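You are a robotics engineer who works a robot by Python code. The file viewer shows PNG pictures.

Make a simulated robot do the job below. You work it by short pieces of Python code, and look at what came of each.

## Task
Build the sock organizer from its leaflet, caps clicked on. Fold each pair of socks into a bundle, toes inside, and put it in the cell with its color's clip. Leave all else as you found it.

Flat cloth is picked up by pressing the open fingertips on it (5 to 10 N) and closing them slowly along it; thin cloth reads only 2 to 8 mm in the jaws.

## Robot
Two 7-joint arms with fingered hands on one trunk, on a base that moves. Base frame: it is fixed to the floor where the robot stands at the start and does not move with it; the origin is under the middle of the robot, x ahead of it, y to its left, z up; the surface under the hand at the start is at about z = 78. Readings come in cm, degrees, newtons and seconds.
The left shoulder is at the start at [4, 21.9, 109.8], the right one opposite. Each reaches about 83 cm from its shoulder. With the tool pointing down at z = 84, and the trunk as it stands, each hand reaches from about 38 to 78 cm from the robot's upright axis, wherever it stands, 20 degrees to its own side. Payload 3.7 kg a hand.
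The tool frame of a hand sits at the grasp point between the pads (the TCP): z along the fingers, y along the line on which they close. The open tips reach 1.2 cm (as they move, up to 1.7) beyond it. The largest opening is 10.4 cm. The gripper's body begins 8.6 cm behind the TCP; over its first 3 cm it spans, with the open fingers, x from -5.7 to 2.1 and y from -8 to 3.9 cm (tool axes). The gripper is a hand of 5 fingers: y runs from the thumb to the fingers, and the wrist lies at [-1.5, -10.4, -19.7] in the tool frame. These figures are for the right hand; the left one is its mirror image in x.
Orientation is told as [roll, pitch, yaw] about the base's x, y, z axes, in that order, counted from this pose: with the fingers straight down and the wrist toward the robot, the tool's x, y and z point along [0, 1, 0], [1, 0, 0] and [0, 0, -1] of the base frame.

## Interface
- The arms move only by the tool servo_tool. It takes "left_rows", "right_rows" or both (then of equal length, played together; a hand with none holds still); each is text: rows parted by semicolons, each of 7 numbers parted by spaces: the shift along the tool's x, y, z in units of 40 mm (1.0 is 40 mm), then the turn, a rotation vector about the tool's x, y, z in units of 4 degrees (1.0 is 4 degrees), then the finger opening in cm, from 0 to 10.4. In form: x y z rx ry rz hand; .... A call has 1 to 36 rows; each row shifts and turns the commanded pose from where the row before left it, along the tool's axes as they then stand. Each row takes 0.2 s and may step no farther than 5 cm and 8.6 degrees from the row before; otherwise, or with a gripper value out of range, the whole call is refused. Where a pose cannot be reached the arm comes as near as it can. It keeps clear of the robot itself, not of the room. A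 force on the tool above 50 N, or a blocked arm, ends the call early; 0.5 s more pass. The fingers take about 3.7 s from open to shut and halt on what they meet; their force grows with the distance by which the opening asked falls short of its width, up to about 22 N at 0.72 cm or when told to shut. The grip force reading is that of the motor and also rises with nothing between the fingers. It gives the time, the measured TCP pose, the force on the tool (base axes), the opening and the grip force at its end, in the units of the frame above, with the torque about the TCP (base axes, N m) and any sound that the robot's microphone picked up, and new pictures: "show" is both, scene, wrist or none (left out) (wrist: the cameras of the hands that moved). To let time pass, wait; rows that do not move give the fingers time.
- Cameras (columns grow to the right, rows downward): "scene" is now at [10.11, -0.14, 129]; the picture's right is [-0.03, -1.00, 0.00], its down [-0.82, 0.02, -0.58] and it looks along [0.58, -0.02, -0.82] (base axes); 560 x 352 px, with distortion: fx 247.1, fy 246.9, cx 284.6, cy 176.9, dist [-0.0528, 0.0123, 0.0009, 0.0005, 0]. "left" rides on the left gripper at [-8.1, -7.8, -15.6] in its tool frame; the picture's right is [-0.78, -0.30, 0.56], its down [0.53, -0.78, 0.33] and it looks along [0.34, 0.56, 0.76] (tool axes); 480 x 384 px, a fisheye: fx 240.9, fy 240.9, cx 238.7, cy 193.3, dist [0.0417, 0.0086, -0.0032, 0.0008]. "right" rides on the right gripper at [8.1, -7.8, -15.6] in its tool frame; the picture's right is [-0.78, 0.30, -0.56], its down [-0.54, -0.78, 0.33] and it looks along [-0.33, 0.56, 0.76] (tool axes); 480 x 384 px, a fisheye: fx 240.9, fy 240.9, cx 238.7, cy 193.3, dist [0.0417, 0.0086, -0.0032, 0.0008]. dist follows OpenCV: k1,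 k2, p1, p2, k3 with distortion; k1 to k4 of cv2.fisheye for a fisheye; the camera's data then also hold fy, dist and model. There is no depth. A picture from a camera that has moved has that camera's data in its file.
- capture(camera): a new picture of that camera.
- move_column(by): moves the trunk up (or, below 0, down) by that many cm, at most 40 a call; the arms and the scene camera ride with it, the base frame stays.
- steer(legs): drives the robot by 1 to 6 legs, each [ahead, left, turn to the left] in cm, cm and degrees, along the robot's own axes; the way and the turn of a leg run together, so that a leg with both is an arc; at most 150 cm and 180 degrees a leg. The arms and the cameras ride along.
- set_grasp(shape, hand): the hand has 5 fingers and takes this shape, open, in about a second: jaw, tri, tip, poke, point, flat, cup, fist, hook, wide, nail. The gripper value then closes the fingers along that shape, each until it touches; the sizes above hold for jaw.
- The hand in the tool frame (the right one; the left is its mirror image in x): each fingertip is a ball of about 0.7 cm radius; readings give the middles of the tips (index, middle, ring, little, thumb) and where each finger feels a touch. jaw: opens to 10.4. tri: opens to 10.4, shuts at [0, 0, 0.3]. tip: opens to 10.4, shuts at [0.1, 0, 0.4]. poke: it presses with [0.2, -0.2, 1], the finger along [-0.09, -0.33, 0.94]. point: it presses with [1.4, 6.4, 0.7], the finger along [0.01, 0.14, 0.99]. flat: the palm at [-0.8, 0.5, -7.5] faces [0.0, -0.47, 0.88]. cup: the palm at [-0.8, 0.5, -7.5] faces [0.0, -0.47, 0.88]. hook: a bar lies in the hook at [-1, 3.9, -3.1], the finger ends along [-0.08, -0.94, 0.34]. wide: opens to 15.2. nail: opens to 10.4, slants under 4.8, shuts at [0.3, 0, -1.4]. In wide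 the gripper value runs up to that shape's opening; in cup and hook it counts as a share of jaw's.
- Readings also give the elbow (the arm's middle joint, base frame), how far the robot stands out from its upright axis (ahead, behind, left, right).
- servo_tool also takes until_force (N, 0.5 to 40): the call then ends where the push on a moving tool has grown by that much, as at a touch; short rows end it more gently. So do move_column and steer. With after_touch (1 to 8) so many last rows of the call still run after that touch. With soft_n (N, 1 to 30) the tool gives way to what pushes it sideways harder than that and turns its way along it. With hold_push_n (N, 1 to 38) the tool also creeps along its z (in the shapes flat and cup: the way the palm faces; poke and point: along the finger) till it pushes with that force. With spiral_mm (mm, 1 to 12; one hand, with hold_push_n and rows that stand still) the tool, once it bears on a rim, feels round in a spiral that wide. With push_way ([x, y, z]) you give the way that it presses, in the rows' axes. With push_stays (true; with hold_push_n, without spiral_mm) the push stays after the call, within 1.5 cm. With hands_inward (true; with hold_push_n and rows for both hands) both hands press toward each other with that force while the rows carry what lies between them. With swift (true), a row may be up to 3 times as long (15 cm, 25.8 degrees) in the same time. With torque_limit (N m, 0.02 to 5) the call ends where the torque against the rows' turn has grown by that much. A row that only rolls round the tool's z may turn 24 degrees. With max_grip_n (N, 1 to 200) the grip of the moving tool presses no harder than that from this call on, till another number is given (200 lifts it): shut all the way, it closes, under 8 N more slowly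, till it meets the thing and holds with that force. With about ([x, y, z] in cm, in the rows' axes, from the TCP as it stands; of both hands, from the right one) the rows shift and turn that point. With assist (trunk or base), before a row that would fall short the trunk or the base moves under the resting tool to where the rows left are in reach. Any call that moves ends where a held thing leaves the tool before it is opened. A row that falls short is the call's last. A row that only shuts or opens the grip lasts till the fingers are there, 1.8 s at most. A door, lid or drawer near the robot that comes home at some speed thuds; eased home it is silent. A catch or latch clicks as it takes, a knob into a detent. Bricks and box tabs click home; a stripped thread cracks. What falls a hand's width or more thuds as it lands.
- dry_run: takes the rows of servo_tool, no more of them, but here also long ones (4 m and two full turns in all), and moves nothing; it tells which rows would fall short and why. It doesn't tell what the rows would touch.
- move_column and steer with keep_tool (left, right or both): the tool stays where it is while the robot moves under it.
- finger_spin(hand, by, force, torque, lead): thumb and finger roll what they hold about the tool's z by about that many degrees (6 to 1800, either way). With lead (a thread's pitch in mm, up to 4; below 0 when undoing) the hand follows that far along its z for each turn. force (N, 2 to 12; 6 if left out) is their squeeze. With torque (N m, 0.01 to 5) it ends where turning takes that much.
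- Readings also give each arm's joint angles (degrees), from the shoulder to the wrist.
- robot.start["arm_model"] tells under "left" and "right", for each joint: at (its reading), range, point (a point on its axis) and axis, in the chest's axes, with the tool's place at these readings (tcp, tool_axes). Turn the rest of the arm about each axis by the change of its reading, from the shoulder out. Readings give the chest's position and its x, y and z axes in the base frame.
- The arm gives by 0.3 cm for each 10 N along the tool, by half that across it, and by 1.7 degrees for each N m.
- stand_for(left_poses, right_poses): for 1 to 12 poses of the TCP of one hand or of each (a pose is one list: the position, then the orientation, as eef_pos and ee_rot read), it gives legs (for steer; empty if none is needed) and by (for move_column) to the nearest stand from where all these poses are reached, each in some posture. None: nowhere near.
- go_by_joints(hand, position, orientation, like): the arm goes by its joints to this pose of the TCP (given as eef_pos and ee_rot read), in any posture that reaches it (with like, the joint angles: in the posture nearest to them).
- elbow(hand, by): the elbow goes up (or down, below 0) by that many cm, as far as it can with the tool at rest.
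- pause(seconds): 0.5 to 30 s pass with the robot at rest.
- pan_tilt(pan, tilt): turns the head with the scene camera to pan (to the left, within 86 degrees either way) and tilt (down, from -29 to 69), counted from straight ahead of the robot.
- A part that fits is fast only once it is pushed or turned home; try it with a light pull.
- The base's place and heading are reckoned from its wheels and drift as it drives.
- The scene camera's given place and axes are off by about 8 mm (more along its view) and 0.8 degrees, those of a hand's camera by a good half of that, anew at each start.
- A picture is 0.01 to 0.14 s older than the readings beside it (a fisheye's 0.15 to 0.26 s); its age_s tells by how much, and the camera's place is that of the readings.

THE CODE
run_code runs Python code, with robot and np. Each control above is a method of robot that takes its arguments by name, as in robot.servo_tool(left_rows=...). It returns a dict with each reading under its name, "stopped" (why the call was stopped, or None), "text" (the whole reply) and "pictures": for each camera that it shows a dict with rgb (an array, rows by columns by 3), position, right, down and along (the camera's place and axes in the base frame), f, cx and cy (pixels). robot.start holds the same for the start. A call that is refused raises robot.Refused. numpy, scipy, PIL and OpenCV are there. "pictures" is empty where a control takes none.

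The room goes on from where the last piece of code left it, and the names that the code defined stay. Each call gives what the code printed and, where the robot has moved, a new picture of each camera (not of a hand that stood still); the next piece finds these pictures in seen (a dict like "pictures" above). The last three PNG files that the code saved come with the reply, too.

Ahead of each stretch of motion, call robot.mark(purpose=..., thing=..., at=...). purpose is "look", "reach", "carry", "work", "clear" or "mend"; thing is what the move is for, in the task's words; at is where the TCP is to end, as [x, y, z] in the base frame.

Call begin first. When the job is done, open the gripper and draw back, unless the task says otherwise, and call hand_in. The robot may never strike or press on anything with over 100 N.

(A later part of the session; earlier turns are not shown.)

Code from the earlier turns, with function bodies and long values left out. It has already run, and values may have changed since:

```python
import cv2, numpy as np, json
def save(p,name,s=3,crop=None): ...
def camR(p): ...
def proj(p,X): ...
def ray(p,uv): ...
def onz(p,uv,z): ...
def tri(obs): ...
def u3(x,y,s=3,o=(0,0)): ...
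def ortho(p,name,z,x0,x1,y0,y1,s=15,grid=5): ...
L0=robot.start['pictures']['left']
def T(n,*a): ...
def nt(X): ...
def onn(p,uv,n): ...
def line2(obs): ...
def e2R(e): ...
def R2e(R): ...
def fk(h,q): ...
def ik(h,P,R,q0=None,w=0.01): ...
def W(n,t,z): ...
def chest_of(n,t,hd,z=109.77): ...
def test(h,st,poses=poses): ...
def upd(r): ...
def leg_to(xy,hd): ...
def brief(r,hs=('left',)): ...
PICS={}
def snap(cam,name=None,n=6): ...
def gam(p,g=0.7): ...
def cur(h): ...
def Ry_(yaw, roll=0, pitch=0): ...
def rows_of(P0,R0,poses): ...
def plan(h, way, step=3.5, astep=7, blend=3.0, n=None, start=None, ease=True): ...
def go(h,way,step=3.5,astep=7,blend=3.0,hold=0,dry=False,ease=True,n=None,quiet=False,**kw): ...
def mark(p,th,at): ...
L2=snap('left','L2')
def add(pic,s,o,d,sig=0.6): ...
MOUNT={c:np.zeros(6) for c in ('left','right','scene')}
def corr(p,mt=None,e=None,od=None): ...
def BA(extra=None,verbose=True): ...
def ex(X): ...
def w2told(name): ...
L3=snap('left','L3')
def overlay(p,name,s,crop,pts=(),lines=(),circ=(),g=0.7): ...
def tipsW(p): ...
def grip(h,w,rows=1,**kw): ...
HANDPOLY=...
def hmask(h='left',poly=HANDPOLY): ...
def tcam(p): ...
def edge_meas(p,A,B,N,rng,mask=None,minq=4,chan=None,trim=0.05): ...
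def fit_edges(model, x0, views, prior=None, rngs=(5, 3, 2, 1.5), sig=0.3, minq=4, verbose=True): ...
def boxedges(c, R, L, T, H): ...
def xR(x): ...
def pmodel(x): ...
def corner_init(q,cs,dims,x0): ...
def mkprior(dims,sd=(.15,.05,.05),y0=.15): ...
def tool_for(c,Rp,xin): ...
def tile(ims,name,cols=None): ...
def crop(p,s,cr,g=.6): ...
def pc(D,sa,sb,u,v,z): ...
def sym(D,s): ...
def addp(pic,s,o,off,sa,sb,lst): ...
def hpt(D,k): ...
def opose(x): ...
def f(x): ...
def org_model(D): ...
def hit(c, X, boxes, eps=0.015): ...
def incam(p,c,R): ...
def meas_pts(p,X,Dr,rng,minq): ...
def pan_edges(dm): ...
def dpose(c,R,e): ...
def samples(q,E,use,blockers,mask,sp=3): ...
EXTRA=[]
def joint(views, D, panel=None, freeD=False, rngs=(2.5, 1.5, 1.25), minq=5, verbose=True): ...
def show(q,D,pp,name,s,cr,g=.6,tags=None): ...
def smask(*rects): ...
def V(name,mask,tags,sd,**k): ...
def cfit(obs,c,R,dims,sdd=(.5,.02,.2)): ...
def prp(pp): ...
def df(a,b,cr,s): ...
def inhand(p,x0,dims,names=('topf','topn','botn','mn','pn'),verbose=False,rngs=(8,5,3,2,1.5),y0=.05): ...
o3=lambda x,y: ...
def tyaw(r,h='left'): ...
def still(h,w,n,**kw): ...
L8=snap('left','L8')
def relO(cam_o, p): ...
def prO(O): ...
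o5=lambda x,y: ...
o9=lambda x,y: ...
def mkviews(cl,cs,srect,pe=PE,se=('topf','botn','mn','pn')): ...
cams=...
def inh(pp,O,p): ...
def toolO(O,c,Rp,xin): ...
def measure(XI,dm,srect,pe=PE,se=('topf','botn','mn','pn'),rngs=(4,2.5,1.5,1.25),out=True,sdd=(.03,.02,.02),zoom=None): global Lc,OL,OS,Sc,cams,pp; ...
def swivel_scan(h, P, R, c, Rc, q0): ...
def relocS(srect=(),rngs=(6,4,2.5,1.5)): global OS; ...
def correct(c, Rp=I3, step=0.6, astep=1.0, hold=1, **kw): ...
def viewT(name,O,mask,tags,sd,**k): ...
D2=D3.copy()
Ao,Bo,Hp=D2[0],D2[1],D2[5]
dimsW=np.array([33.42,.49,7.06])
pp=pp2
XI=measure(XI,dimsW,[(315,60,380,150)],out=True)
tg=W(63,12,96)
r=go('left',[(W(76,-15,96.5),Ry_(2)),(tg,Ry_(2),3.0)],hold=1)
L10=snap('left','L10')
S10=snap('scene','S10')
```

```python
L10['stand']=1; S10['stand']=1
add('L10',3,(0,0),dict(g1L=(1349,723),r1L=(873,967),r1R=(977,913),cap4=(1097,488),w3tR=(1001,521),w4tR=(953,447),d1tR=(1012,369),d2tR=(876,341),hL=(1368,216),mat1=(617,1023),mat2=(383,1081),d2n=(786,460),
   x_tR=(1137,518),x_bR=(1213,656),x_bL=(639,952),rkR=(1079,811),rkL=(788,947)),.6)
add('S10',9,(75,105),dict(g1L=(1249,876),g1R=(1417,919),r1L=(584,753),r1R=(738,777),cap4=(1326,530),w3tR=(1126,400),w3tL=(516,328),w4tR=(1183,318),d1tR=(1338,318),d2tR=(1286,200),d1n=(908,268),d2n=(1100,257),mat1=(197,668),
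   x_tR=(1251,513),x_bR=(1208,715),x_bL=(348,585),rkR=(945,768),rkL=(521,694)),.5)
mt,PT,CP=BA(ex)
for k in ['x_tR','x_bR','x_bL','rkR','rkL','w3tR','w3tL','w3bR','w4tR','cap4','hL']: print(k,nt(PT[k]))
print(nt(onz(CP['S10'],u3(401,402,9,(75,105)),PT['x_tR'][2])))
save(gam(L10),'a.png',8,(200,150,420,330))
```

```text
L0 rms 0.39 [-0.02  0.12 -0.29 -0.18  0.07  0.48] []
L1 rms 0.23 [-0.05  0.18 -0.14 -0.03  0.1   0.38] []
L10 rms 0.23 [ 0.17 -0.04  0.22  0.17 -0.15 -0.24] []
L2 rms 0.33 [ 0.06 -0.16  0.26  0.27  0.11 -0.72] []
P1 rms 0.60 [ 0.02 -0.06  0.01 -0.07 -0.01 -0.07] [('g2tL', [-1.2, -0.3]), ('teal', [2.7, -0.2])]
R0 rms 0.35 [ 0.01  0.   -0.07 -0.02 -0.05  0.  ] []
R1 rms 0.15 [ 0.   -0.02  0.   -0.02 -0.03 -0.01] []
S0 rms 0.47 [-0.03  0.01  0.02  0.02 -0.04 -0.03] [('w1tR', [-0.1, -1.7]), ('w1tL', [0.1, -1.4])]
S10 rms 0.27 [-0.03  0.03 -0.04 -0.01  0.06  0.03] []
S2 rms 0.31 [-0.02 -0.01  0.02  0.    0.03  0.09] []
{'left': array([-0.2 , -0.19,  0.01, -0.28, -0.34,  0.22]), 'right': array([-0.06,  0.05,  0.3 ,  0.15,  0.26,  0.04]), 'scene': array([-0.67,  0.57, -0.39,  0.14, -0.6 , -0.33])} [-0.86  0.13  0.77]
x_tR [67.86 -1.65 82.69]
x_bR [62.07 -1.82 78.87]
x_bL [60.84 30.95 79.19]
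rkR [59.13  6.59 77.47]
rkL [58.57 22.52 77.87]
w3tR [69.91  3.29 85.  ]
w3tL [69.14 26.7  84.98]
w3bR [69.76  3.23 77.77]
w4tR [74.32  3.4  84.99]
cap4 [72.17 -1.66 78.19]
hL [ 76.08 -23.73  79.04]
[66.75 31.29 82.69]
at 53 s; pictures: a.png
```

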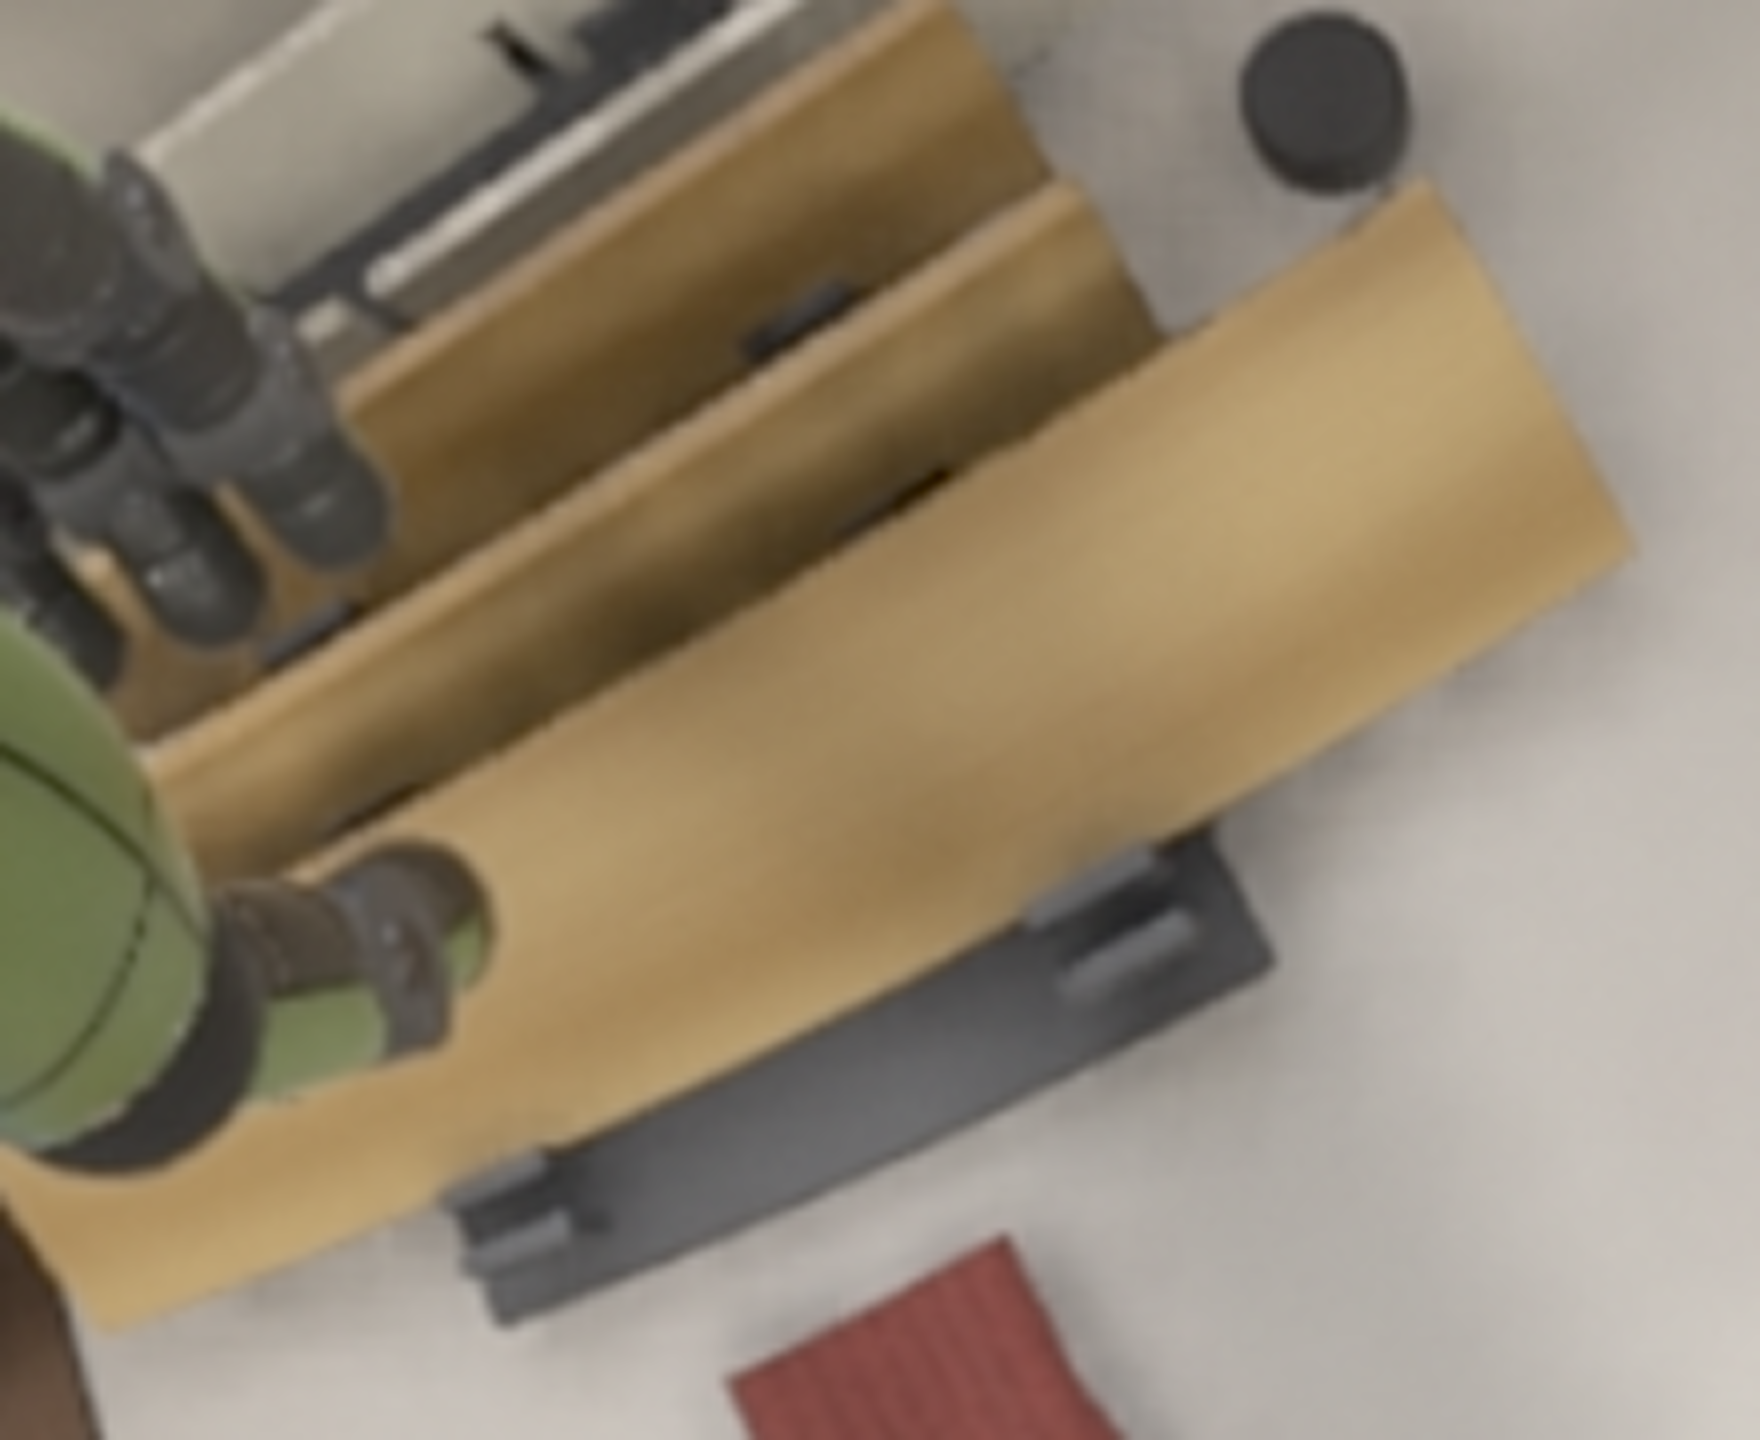

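```python
MOUNT_OLD={k:v.copy() for k,v in MOUNT.items()}
L0['avg']=L0['rgb'].astype(np.float32)
def gridx(p,xp,cr,s=12):
    q=tcam(p); ls=[]
    for y in range(0,9): ls.append((np.array([xp,y,-9.]),np.array([xp,y,1.]),(255,255,0) if y%2==0 else (120,120,0)))
    for z in range(-9,2): ls.append((np.array([xp,0,z*1.]),np.array([xp,8,z*1.]),(0,255,255) if z%3==0 else (0,110,110)))
    return overlay(q,None,s,cr,lines=ls,g=.5)
tile([gridx(L0,-.6,(170,135,260,235),9),gridx(L2,-.6,(170,135,260,235),9),gridx(L3,-.6,(170,135,260,235),9),gridx(L8,-.6,(170,135,260,235),9)],'a.png',2)
# box fit of the leaning wall and of the wall behind it, in the BA world
def wbox(x): return boxedges(W(*x[:3]),Ry_(x[5],x[3],x[4]),x[6],x[7],x[8])
for k in ('L10','S10'): CP[k]['avg']=PICS[k]['avg']
f=w2told('L2')
xw=fit_edges(wbox,[64.5,14.7,80.65,0,58,2,33.1,.5,7.0],[(CP['L10'],['topn','botn','mn','pn'],hmask('left',HANDPOLY+[3,8])|hmask()),(CP['S10'],['topn','botn','mn','pn'],None)],lambda x:np.r_[(x[6:]-[33.1,.5,7.0])/[.2,.01,.03]],rngs=(3,2,1.5)); print(xw)
E=wbox(xw)
for k in ['topn','topf','botn','botf']: print(k,nt((E[k][0]+E[k][1])/2))
x3=fit_edges(wbox,[69.55,15,81.5,0,0,1.7,23.5,.5,7.0],[(CP['L10'],['topn','topf','mn'],hmask('left',HANDPOLY+[3,8])|hmask()),(CP['S10'],['topf','mn','pn'],None)],lambda x:np.r_[(x[6:]-[23.5,.5,7.0])/[.3,.02,.03],x[3]/.3,x[4]/1.5,(x[2]-81.45)/.1],rngs=(2,1.5)); print(x3)
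E3=wbox(x3)
for k in ['topn','topf','botn']: print(k,nt((E3[k][0]+E3[k][1])/2))
overlay(CP['L10'],'b.png',6,(190,150,420,330),lines=[E[k] for k in ['topn','botn','mn','pn']]+[E3[k] for k in ['topn','topf','mn']]);
```

```text
topn:16/-0.10/0.34 botn:27/-0.03/0.28 mn:17/0.07/0.25 pn:10/-0.00/0.34 topn:30/0.07/0.16 botn:30/0.04/0.49 mn:6/-0.97/0.09 pn:7/0.03/0.12
sd [0.02 0.04 0.04 0.36 0.53 0.38 0.07 0.01 0.02]
[64.69 14.93 80.31  0.31 59.11  2.13 33.52  0.5   7.09]
topn [67.6  15.02 82.34]
topf [67.86 15.03 81.91]
botn [61.52 14.83 78.7 ]
botf [61.78 14.84 78.27]
topn:18/0.01/0.09 topf:18/-0.04/0.10 mn:7/-0.04/0.16 topf:21/0.09/0.26 mn:5/-0.14/0.51 pn:4/0.00/0.21
sd [0.07 0.06 0.07 0.27 1.09 0.19 0.12 0.02 0.03]
[69.6  15.1  81.34  0.15  0.4   1.99 23.82  0.58  7.  ]
topn [69.34 15.08 84.84]
topf [69.91 15.1  84.84]
botn [69.29 15.09 77.85]
at 53 s; pictures: a.png, b.png
```

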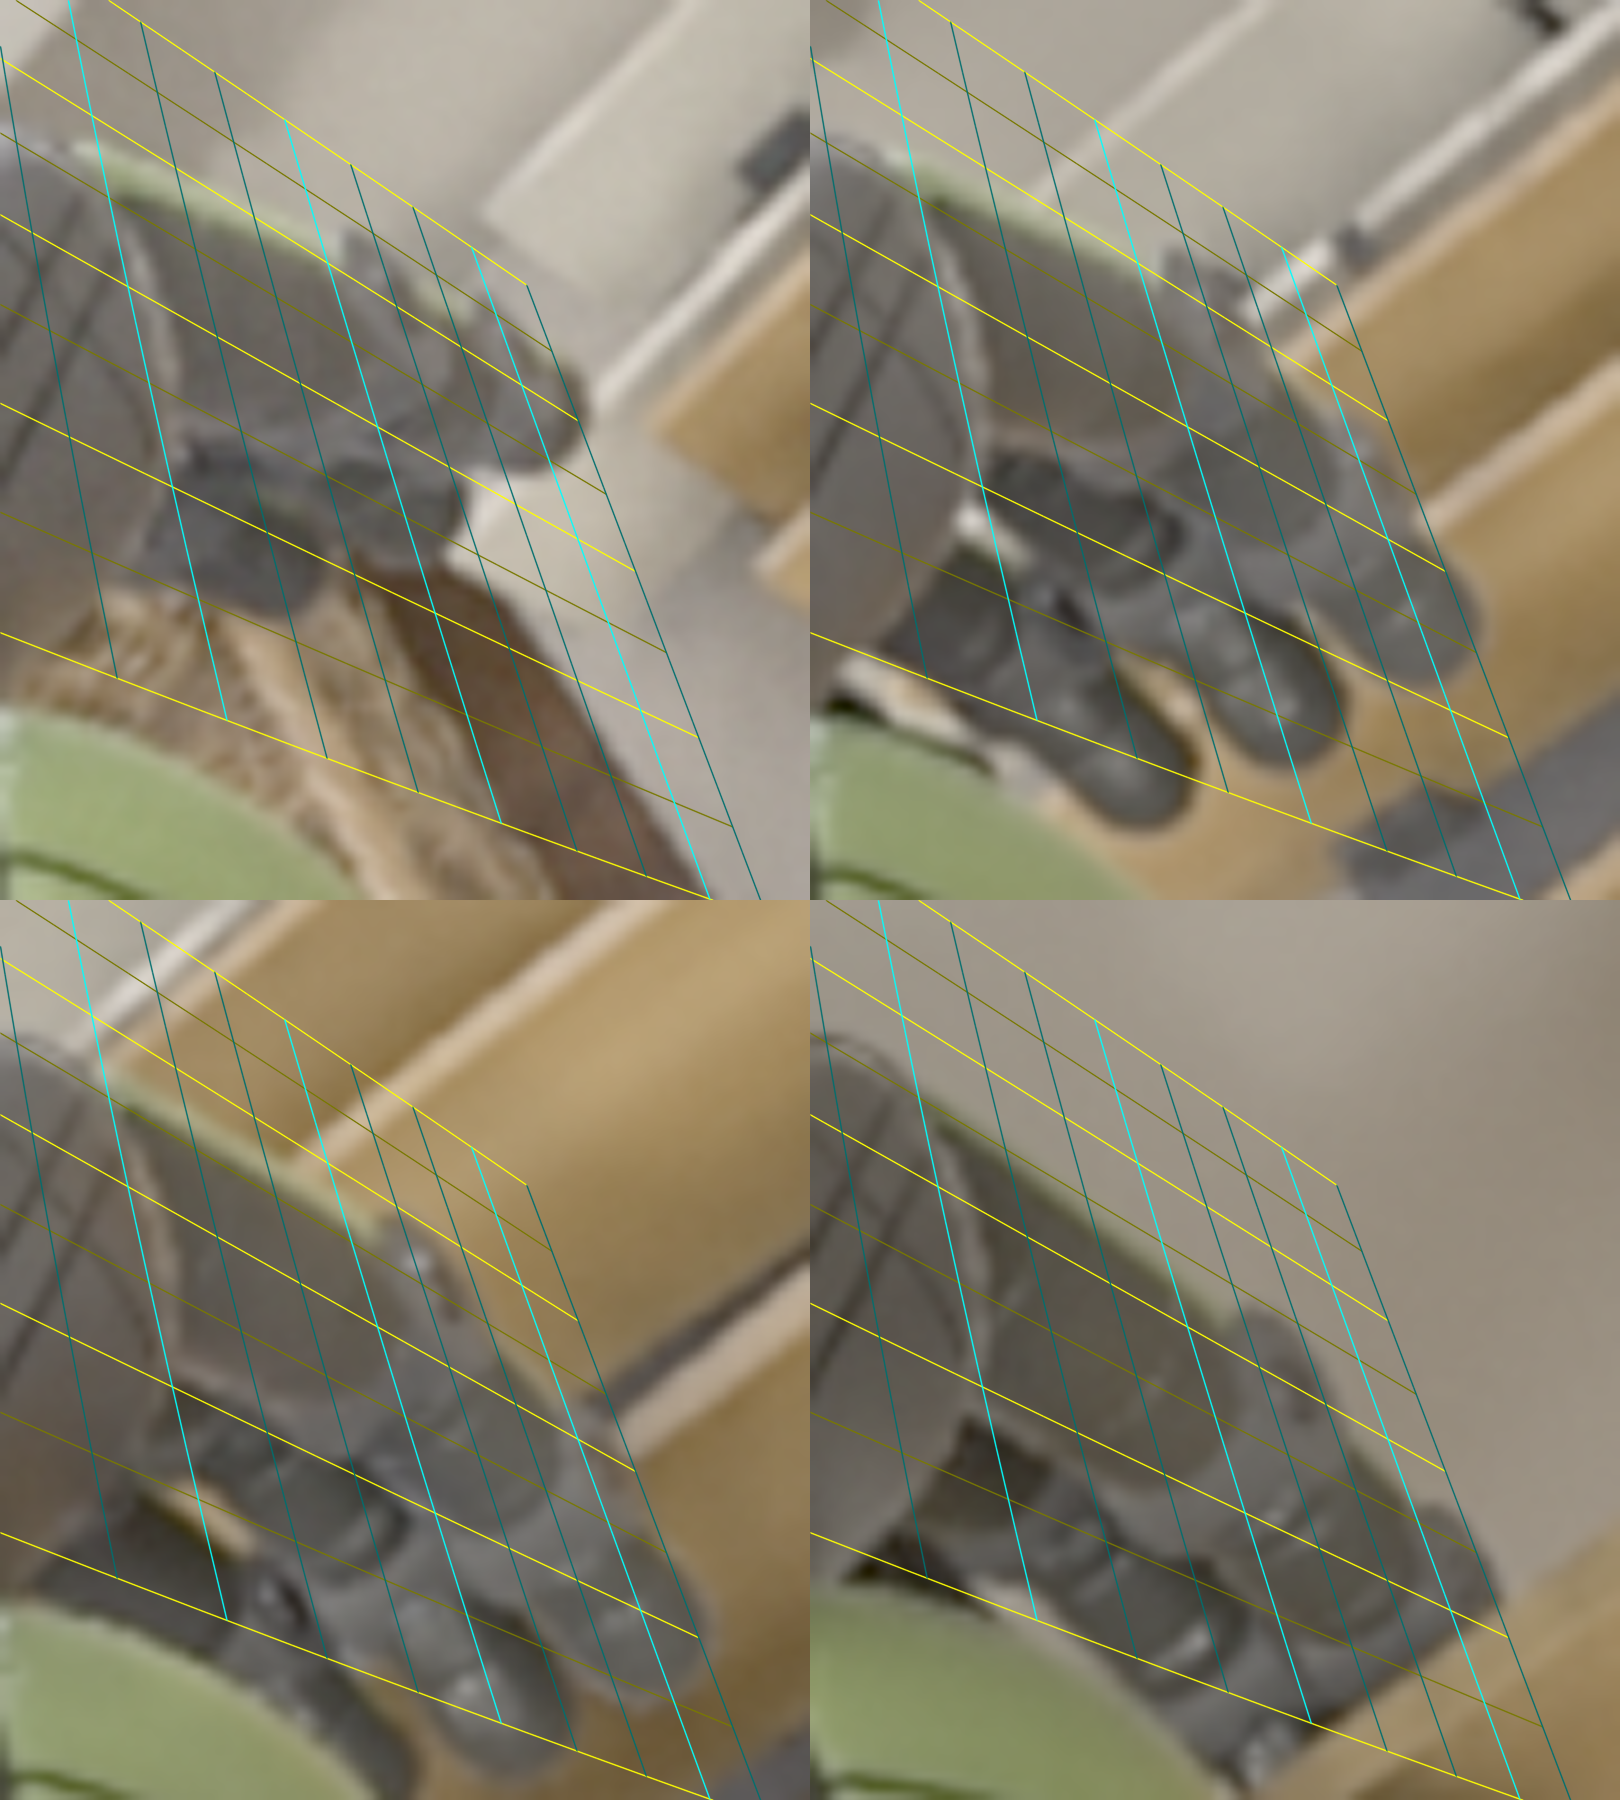

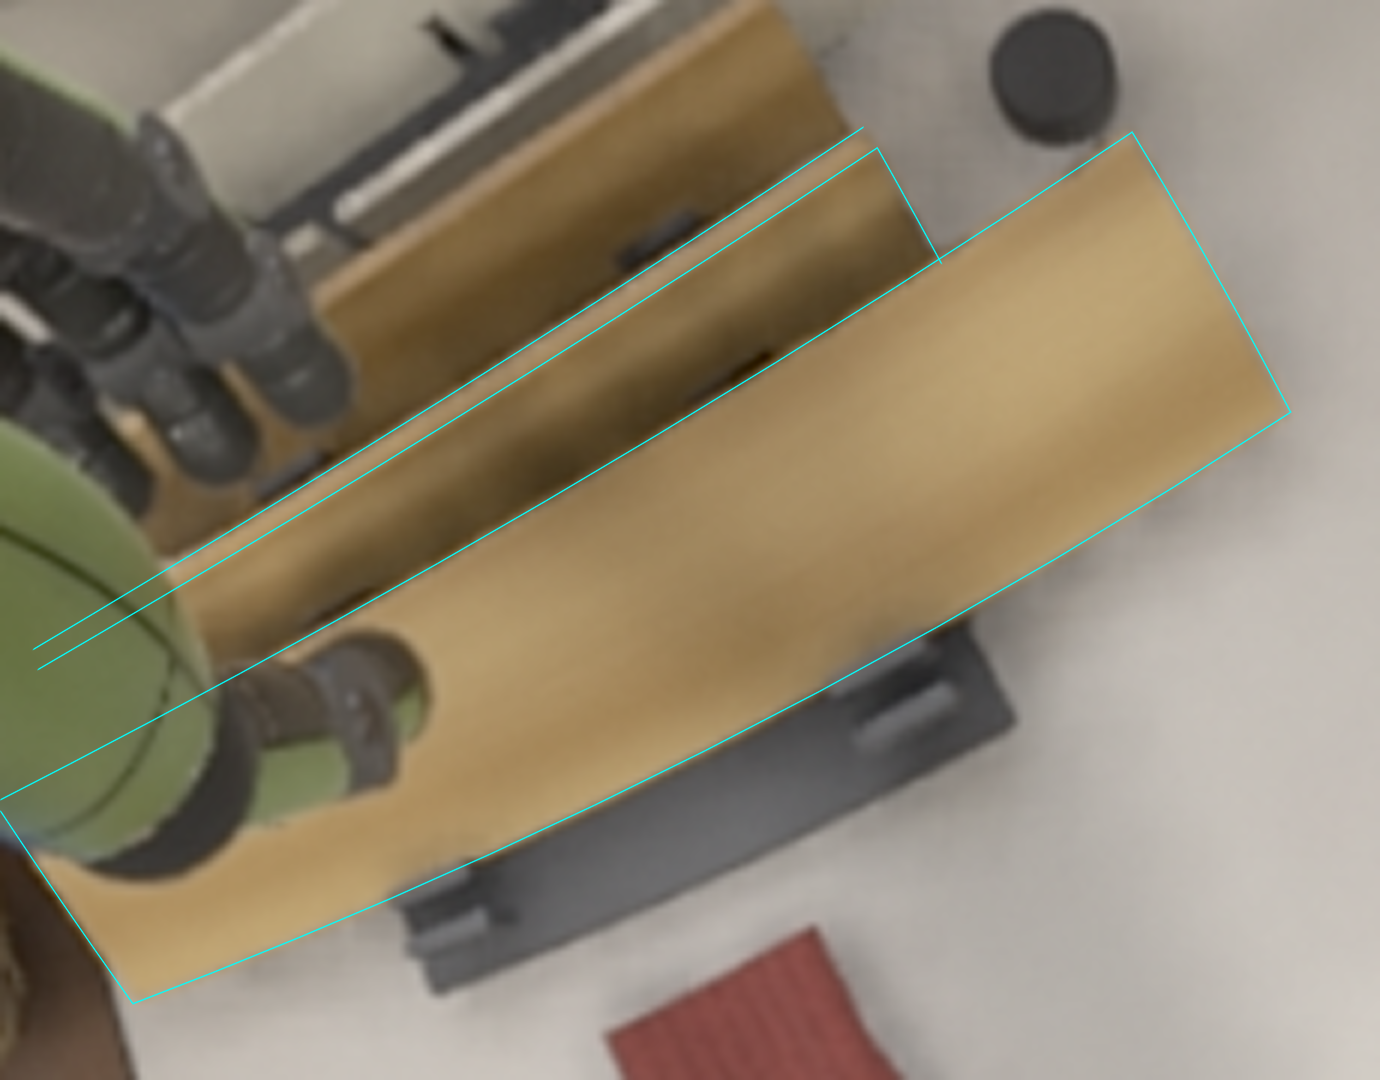

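```python
f=w2told('L10')
K=nt(f((E['topf'][0]+E['topf'][1])/2)); F3=nt(f((E3['topn'][0]+E3['topn'][1])/2)); print(K,F3, nt(f(E3['topn'][0])),nt(f(E3['topn'][1])))
def tcp_for_tip(C,R,op): return W(*C)-R@np.array([0,(op+1.4)/2,.35])
Rh=Ry_(2.3,0,-7)
tg=tcp_for_tip((F3[0]-.8,14.7,F3[2]+1.8),Rh,10.4); print(nt(tg))
mark('mend','second long wall',tg)
r=go('left',[(tg,Rh,10.4)],n=16,hold=2)
L11=snap('left','L11'); S11=snap('scene','S11'); print(np.array([nt(x) for x in tipsW(L11)]))
q=corr(L11); overlay(q,'a.png',5,(130,70,460,340),lines=[(f(a),f(b)) for a,b in [E[k] for k in ['topn','botn','mn','pn']]+[E3[k] for k in ['topn','topf','mn']]],circ=[(X,.7) for X in tipsW(L11)])
save(gam(S11),'c.png',9,(75,105,245,235))
```

```text
[67.47 15.05 81.54] [68.96 15.11 84.47] [69.44  3.21 84.49] [68.48 27.02 84.45]
[62.26 14.46 85.9 ]
t 56.9 stopped None base [16.84, -33.47, -17.6] chest z 112.34
left pos [57.83, 27.43, 85.83] nt [62.35 14.48 85.83] rot [0.0, -7.2, 14.4] F [0.0, -0.4, 0.0] M [0.04, 0.01, 0.05] w 10.3 gf 0.1 q [-26.6, 38.1, 75.6, 96.4, 55.7, -78.0, -18.3] elb [24.3, 9.41, 90.92]
  | left_mean force: [0.11, -0.35, 0.03]
  | right_mean force: [0.08, 0.04, -0.07]
  | left joints allow a turn about the tool's z of: [150.0, -100.0]
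[[68.16 14.07 86.23]
 [68.16 15.8  86.21]
 [68.24 17.52 86.62]
 [67.56 19.04 88.38]
 [56.54 14.27 84.85]]
at 57 s; pictures: scene, left, a.png, c.png
```

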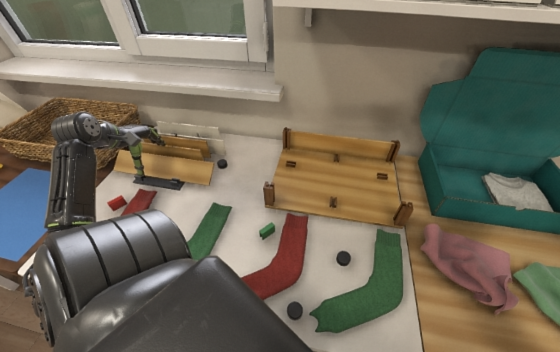

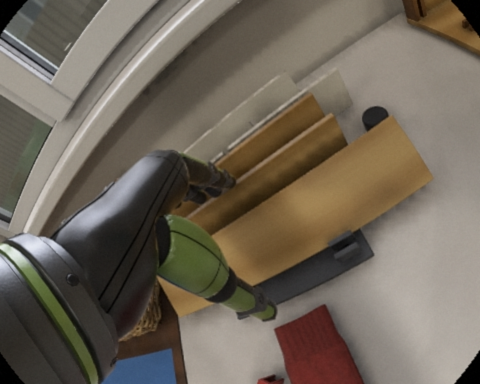

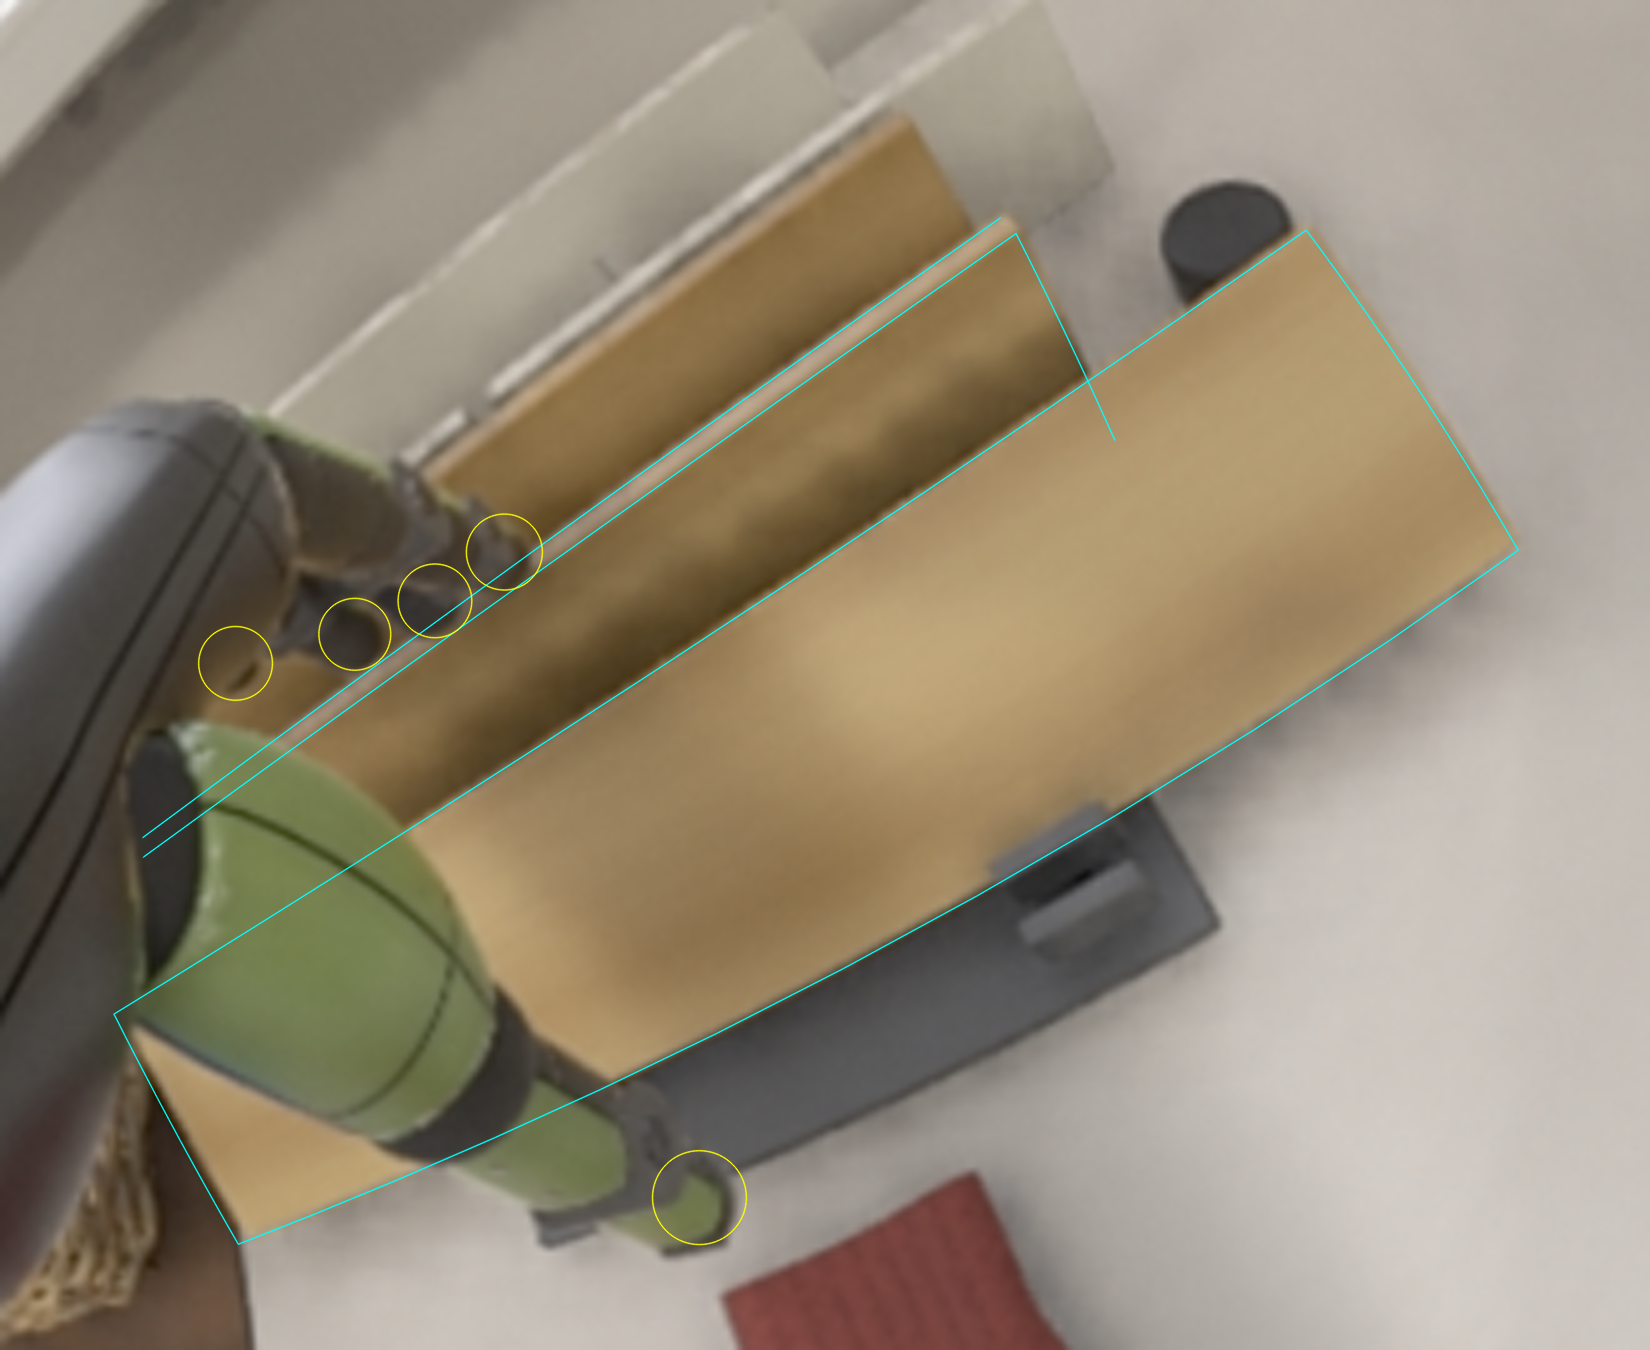

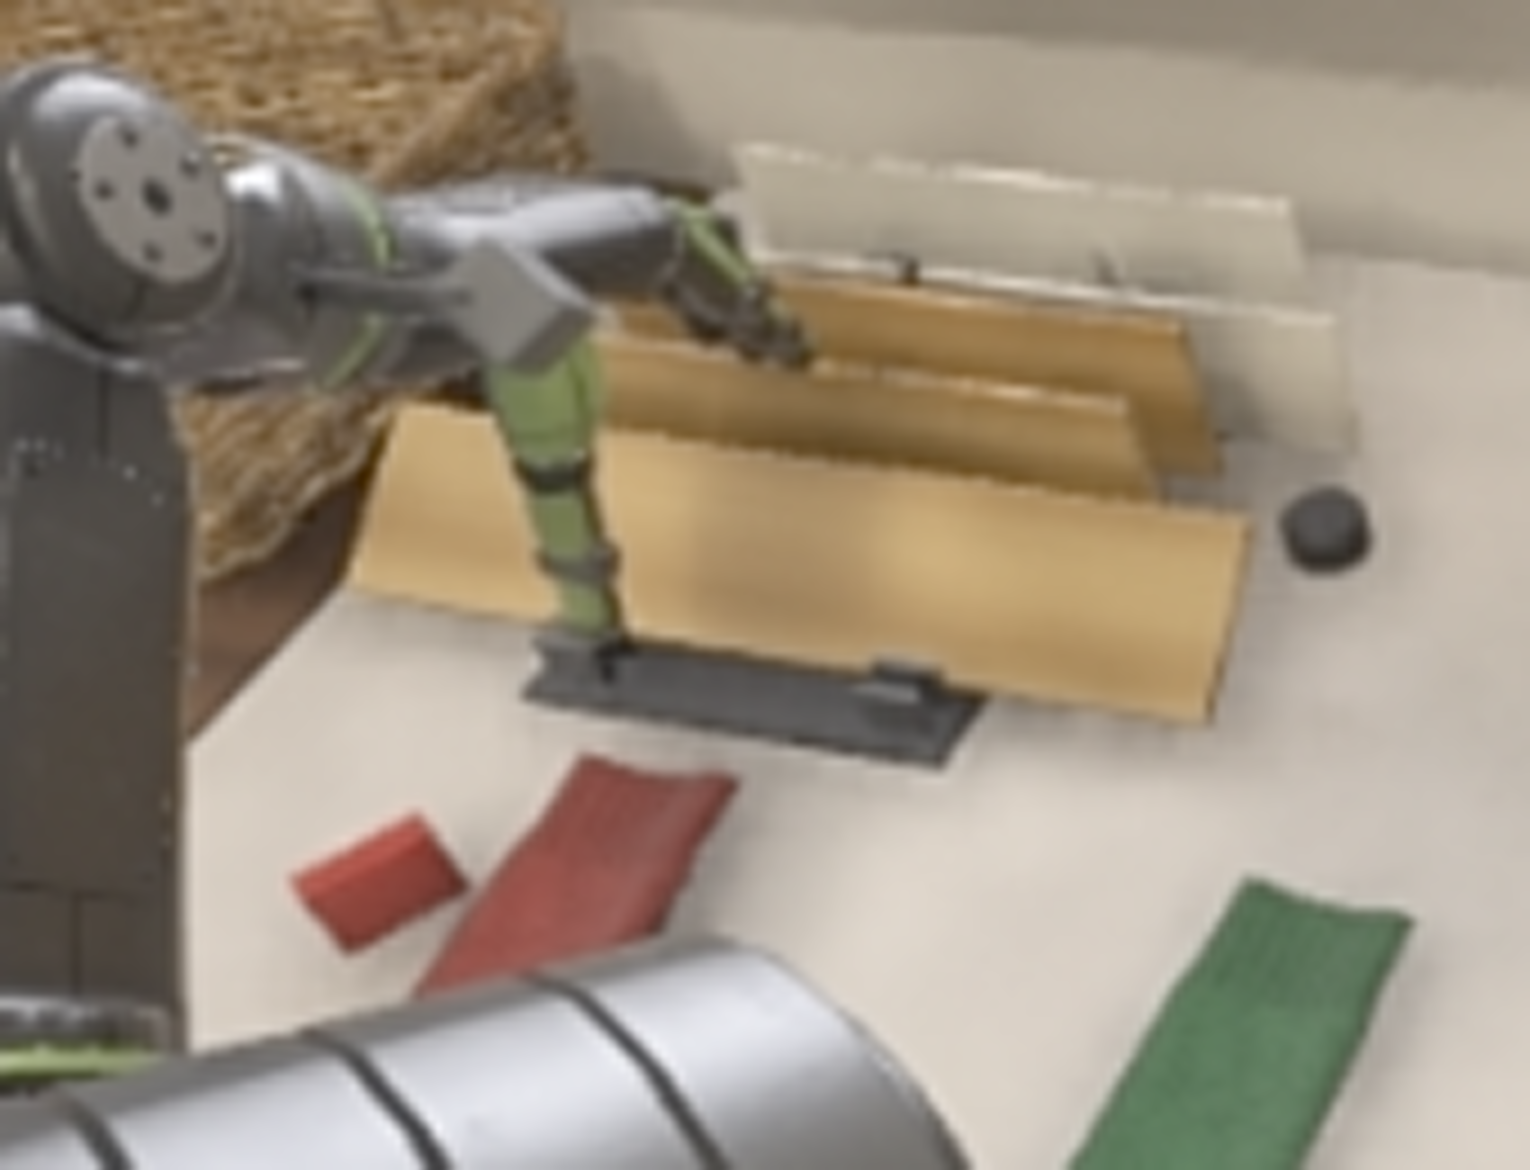

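```python
P,R=cur('left'); Rh=Ry_(3.3,0,-7)
tg=P+[0,0,-5.3]
mark('mend','second long wall',tg)
r=go('left',[(P+[0,0,-1.2],Rh),(tg,Rh)],step=.6,blend=.5,until_force=3.5)
L12=snap('left','L12'); S12=snap('scene','S12'); print(np.array([nt(x) for x in tipsW(L12)]))
q=corr(L12); overlay(q,'a.png',5,(130,40,470,340),lines=[(f(a),f(b)) for a,b in [E[k] for k in ['topn','botn','mn','pn']]+[E3[k] for k in ['topn','topf','mn']]],circ=[(X,.7) for X in tipsW(L12)])
save(gam(S12),'c.png',9,(75,105,245,235))
```

```text
t 59.9 stopped stopped in row 11 (left hand): the force on the tool changed by as much as was asked; the commanded pose now lies on the row's line, as far along as the tool got base [16.84, -33.47, -17.6] chest z 112.34
left pos [57.71, 27.38, 81.0] nt [62.22 14.46 81.  ] rot [0.0, -7.1, 15.6] F [-1.8, 0.0, -0.1] M [0.0, -0.08, 0.04] w 10.12 gf 0.1 q [-25.2, 33.9, 71.8, 93.9, 53.3, -72.0, -20.7] elb [23.81, 7.71, 89.29]
  | left_touch: [-, [1.14, 7.25, -1.07], -, -, -]
  | left joints allow a turn about the tool's z of: [150.0, -220.0]
  | stopped in row 11 (left hand): the force on the tool changed by as much as was asked; the commanded pose now lies on the row's line, as far along as the tool got
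[[68.07 14.16 81.42]
 [67.92 15.88 81.33]
 [68.05 17.62 81.78]
 [67.34 19.12 83.55]
 [56.41 14.12 80.03]]
at 60 s; pictures: scene, left, a.png, c.png
```

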